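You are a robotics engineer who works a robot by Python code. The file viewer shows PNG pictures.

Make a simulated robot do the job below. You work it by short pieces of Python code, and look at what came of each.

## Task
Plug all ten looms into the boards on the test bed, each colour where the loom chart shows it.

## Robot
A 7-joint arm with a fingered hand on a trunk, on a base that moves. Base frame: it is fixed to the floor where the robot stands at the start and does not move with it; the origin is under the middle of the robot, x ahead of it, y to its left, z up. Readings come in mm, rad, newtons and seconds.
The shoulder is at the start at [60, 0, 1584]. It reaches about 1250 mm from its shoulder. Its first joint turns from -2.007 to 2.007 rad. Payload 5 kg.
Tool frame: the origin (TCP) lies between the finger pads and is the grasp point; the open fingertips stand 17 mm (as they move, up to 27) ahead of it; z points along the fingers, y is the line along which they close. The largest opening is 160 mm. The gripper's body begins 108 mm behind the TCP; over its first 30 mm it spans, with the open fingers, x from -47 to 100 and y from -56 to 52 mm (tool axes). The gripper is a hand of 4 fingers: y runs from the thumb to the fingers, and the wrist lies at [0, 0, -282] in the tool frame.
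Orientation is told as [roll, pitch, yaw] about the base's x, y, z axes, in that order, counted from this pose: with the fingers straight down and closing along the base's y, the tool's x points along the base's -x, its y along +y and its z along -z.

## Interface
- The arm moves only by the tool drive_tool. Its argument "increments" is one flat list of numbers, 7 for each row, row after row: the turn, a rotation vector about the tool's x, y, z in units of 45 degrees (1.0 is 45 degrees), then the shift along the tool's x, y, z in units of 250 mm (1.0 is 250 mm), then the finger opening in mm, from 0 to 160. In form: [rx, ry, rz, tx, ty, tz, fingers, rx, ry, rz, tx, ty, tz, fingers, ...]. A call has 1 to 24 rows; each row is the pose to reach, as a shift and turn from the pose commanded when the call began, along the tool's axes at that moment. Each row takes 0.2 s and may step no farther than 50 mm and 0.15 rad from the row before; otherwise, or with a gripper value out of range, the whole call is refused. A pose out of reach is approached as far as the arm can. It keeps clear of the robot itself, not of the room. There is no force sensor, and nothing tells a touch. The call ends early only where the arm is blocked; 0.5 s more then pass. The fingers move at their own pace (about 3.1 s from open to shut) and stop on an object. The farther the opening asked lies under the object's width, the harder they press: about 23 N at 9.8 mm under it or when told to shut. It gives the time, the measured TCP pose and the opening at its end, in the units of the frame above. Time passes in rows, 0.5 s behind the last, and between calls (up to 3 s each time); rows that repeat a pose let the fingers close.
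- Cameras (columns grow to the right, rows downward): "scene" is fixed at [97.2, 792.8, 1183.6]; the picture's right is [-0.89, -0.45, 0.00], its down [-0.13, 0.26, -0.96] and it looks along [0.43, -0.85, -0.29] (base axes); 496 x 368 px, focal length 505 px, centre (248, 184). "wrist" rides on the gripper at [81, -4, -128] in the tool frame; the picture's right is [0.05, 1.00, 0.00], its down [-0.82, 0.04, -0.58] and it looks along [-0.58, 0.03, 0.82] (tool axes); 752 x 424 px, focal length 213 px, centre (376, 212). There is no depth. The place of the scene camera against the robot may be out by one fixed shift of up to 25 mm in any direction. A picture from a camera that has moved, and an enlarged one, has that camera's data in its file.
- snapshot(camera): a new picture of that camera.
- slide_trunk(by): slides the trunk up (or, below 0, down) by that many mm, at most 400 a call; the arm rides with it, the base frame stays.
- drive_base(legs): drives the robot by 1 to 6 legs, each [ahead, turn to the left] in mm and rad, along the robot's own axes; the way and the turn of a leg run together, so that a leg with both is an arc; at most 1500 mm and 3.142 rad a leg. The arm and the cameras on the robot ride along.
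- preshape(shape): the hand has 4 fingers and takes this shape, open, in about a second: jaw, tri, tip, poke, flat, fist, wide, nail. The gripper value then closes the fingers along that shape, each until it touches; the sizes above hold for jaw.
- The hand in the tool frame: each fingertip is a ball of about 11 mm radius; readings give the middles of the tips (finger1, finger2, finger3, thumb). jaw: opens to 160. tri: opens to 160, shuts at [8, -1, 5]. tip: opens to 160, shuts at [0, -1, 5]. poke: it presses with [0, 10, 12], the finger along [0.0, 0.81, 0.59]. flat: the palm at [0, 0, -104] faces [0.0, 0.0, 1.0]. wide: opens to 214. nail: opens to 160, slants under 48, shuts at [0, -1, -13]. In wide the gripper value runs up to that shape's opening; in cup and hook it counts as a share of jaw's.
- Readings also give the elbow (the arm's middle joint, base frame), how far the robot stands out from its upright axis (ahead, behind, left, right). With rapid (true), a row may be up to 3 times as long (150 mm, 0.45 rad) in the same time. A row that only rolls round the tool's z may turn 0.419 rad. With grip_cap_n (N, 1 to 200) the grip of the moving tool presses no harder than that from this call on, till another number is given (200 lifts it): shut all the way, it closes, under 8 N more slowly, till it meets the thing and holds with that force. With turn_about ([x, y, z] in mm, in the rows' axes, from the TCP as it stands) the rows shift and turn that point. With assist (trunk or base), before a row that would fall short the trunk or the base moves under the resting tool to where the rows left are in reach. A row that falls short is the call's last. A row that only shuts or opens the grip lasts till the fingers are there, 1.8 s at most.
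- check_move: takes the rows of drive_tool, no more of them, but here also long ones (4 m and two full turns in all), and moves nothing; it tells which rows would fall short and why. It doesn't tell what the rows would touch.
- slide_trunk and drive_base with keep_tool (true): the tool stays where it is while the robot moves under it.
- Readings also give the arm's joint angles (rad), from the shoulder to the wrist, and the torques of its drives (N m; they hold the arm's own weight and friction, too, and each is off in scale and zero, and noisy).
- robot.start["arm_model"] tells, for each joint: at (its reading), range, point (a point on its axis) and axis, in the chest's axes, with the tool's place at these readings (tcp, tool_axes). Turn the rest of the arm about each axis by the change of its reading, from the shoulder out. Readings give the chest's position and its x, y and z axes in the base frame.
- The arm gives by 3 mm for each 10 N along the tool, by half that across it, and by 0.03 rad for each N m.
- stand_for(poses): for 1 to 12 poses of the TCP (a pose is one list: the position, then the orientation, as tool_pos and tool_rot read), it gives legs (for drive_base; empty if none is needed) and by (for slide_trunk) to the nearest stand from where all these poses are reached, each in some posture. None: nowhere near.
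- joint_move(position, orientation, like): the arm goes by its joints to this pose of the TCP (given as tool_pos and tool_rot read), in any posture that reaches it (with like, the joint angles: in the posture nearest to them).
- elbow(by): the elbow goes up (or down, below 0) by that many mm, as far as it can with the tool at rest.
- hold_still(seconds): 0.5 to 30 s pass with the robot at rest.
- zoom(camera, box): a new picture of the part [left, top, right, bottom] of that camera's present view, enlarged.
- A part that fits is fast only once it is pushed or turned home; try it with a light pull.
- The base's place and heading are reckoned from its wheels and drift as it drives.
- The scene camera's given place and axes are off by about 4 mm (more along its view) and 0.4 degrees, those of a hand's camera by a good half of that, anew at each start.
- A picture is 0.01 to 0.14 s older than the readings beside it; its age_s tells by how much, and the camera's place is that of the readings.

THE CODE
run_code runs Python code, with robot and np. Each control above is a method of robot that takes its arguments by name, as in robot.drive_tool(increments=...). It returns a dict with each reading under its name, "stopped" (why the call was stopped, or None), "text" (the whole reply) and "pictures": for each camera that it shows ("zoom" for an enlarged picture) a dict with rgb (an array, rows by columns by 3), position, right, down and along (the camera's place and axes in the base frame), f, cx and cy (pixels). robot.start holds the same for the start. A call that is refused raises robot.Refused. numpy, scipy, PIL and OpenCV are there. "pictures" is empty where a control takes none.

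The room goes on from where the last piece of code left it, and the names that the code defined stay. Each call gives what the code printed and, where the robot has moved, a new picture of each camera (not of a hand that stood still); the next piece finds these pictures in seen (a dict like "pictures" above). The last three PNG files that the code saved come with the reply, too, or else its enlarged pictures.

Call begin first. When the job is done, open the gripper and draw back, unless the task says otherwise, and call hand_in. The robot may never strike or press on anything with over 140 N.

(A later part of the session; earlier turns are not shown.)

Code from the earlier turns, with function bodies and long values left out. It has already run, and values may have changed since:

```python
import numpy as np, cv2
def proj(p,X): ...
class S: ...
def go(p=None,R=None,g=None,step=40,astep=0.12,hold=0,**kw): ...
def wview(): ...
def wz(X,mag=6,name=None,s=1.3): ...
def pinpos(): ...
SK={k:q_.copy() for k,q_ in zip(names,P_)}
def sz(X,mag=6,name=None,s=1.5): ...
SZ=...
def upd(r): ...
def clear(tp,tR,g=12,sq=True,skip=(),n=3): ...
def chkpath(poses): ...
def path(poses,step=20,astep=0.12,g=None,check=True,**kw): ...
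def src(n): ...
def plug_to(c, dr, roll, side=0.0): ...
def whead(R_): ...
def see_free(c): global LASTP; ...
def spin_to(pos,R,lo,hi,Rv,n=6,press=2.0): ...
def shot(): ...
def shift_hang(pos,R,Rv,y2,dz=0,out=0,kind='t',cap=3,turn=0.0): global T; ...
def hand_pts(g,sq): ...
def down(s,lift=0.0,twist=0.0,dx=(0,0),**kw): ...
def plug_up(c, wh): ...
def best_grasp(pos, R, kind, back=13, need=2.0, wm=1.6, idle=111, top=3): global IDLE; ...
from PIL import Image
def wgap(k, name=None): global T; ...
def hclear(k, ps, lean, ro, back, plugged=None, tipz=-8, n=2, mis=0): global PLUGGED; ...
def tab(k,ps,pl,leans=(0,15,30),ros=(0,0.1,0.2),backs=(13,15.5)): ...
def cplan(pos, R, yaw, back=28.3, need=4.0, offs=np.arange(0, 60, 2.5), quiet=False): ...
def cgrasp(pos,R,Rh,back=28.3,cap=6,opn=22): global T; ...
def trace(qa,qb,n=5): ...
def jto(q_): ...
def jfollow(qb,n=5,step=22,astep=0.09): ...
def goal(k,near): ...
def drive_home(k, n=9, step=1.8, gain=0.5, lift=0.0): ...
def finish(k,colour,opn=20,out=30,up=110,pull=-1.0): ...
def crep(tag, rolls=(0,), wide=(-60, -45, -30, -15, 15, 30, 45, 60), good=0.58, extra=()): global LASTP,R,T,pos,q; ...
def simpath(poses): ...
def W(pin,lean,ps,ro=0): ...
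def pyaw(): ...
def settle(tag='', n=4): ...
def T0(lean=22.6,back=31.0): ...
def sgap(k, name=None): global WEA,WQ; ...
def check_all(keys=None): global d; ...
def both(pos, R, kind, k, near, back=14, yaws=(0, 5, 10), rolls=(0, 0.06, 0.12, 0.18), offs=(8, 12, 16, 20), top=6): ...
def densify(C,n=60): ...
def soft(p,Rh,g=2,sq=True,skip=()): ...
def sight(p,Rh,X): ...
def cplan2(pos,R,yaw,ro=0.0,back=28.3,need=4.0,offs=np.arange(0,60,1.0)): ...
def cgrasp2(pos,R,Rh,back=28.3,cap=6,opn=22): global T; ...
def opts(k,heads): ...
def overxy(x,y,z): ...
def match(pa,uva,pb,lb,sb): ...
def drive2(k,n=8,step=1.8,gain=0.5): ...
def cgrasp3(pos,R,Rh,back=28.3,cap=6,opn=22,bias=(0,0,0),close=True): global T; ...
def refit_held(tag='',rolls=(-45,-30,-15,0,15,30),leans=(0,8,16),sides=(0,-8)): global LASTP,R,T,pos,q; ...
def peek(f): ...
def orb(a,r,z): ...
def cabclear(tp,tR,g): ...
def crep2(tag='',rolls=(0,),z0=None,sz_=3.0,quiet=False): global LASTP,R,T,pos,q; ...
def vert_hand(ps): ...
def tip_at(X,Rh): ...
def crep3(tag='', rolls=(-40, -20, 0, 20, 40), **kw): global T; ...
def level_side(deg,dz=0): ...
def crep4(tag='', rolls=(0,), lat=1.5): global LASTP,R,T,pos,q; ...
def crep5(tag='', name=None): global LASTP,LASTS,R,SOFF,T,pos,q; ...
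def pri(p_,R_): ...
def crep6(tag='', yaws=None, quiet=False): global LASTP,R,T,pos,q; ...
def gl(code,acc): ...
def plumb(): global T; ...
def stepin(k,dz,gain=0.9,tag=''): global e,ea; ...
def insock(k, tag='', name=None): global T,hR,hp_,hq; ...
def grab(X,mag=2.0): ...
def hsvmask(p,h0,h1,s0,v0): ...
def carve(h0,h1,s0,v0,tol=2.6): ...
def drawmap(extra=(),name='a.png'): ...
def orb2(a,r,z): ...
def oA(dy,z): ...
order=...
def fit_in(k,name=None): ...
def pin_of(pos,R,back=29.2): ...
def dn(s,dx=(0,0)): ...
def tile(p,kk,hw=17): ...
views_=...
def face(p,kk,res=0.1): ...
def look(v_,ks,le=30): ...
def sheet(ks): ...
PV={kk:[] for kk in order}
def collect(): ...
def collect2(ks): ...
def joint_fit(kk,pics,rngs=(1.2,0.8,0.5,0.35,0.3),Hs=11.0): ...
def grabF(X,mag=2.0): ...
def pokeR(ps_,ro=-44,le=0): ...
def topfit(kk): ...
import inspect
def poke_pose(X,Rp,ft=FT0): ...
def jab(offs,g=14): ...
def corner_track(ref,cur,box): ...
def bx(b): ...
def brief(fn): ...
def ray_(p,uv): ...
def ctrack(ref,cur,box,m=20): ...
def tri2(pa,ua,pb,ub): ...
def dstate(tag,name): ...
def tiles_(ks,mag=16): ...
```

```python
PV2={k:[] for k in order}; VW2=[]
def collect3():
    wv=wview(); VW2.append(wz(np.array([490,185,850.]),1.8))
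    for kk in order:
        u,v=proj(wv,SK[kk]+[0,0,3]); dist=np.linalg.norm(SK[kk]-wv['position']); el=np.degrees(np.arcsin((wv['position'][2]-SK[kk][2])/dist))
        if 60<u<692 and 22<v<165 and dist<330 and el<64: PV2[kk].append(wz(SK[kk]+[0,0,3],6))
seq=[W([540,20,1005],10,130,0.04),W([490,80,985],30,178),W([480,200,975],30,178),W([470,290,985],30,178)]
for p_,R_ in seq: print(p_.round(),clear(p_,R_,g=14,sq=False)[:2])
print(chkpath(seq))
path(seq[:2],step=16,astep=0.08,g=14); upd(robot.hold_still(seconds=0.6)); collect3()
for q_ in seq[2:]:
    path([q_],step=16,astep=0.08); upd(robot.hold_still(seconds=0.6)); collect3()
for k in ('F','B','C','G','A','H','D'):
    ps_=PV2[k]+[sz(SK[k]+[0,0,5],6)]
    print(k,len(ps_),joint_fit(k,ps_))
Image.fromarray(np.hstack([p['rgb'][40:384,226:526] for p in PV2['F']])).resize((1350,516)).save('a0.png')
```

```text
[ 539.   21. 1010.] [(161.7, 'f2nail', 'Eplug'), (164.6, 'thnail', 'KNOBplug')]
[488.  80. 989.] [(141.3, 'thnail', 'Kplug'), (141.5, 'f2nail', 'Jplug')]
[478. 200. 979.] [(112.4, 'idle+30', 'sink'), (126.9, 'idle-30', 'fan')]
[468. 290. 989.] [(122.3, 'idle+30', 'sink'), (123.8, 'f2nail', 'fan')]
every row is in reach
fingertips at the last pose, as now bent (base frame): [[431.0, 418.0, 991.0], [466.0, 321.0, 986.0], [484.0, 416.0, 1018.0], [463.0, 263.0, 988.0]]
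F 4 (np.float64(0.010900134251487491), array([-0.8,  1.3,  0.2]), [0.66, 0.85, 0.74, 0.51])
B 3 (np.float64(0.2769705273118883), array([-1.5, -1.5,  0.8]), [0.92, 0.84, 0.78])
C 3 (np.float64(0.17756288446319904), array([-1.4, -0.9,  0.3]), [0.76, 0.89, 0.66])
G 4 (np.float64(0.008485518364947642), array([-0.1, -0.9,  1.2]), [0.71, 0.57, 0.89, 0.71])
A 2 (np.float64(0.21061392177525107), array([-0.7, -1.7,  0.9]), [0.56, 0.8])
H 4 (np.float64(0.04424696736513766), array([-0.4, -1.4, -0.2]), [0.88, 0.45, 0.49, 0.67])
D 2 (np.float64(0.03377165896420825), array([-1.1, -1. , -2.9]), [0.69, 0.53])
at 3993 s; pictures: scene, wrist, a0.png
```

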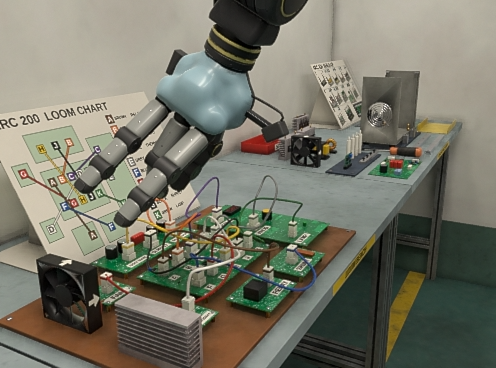

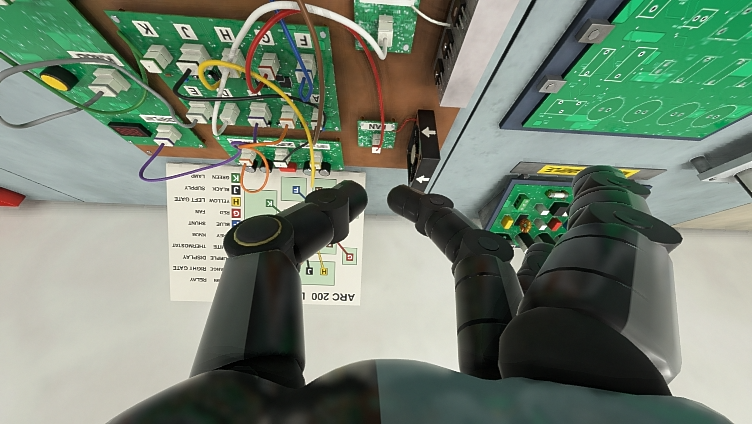

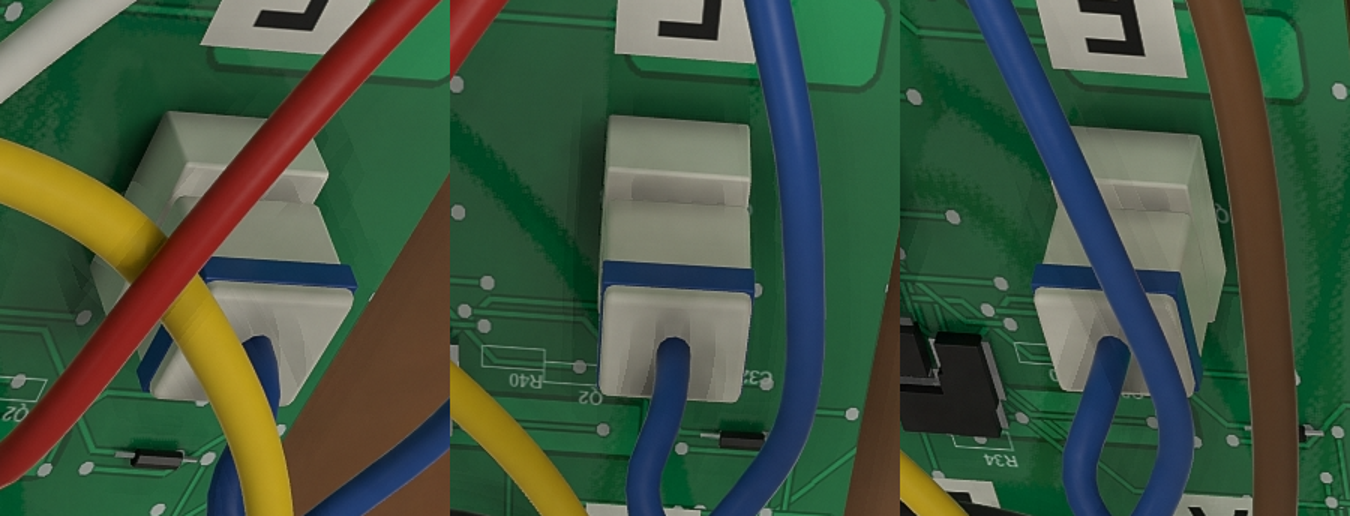

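```python
seq=[W([460,270,1060],15,178),W([380,180,1130],0,178),W([330,100,1160],0,178)]
for p_,R_ in seq: print(p_.round(),clear(p_,R_,g=160,sq=False)[:2])
print(chkpath(seq))
path(seq,step=20,astep=0.08)
go(g=160,hold=16,quiet=True)
upd(robot.hold_still(seconds=10))
print(S.r['tool_pos'],S.r['grip_width'])
check_all()
sz(np.array([515,125,830.]),2.2,'a0.png')
sz(np.array([770,110,890.]),2.2,'a1.png')
wz(np.array([515,125,820.]),2.2,'a2.png')
```

```text
[ 459.  270. 1065.] [(186.1, 'f2nail', 'fan'), (188.7, 'f2nail', 'sink')]
[ 380.  180. 1135.] [(273.7, 'f2nail', 'sink'), (287.5, 'thnail', 'SHUNTplug')]
[ 330.  100. 1165.] [(320.8, 'f2nail', 'RELAYplug'), (325.4, 'f2nail', 'cube')]
every row is in reach
fingertips at the last pose, as now bent (base frame): [[301.0, 226.0, 1183.0], [328.0, 118.0, 1162.0], [361.0, 225.0, 1183.0], [327.0, 82.0, 1163.0]]
[328.9, 100.3, 1166.9] 159.5
{'SHUNT': (-8.75, 1.96), 'F': (-8.5, 1.57), 'KNOB': (-8.5, 2.29), 'LAMP': (-8.75, 2.25), 'C': (-8.5, 1.7), 'DISPLAY': (-9.0, 1.77), 'B': (-8.75, 2.11), 'RGATE': (-8.75, 1.59), 'THERMO': (-8.75, 1.94), 'D': (-8.0, 1.33), 'H': (-8.75, 1.95), 'K': (-8.5, 2.0), 'LGATE': (-8.75, 2.14), 'J': (-8.75, 1.82), 'SUPPLY': (-8.75, 2.18), 'G': (-8.75, 1.43), 'E': (-8.5, 1.77), 'FAN': (-8.75, 1.97), 'RELAY': (-8.5, 1.91), 'A': (-8.75, 2.25)}
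at 4013 s; pictures: scene, wrist, a0.png, a1.png, a2.png
```

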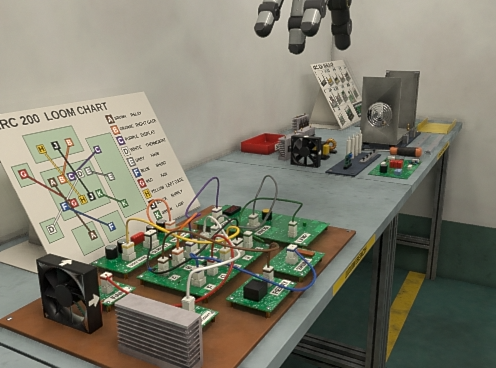

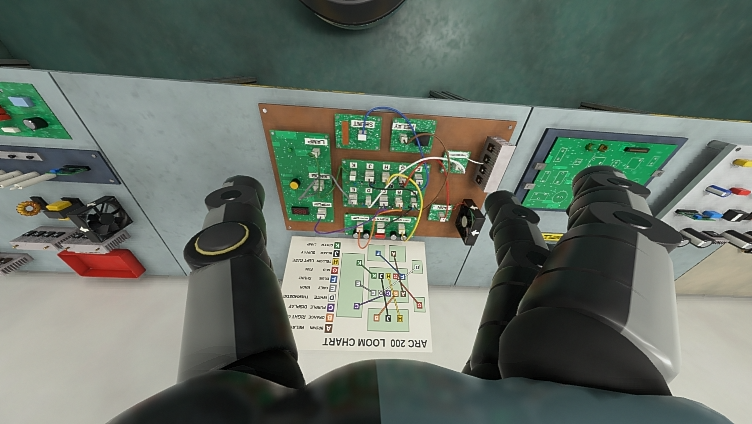

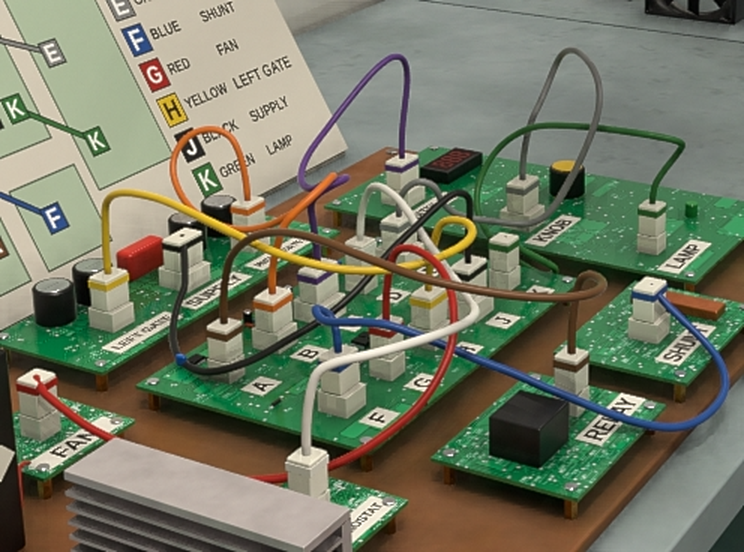

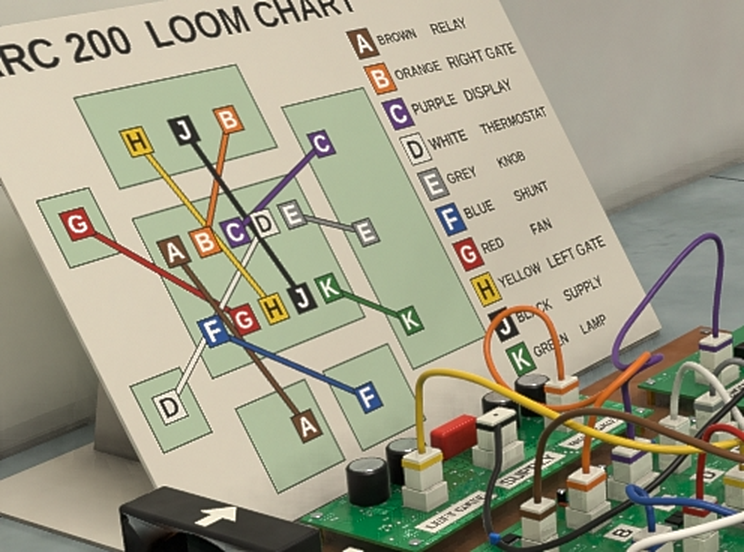

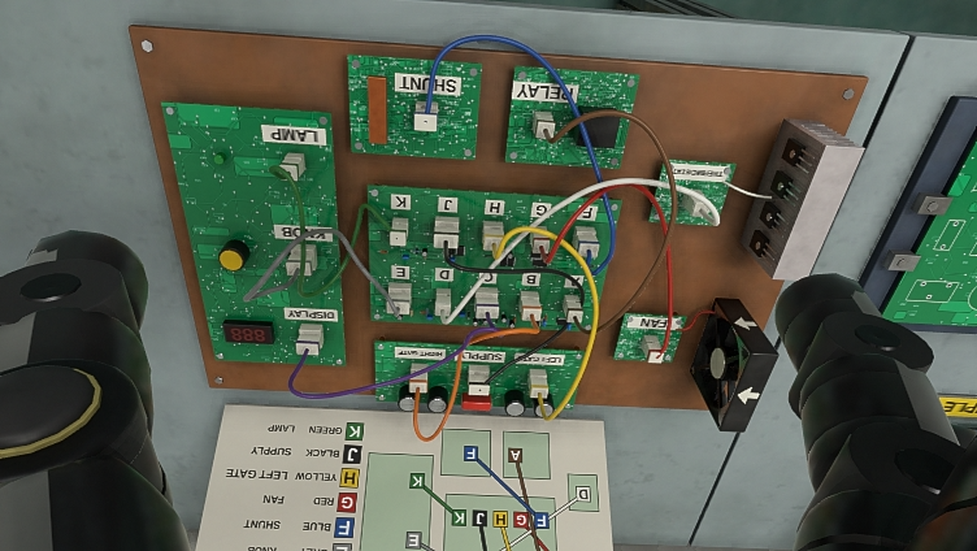

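Request:
hand_in()

```text
Handed in.
```

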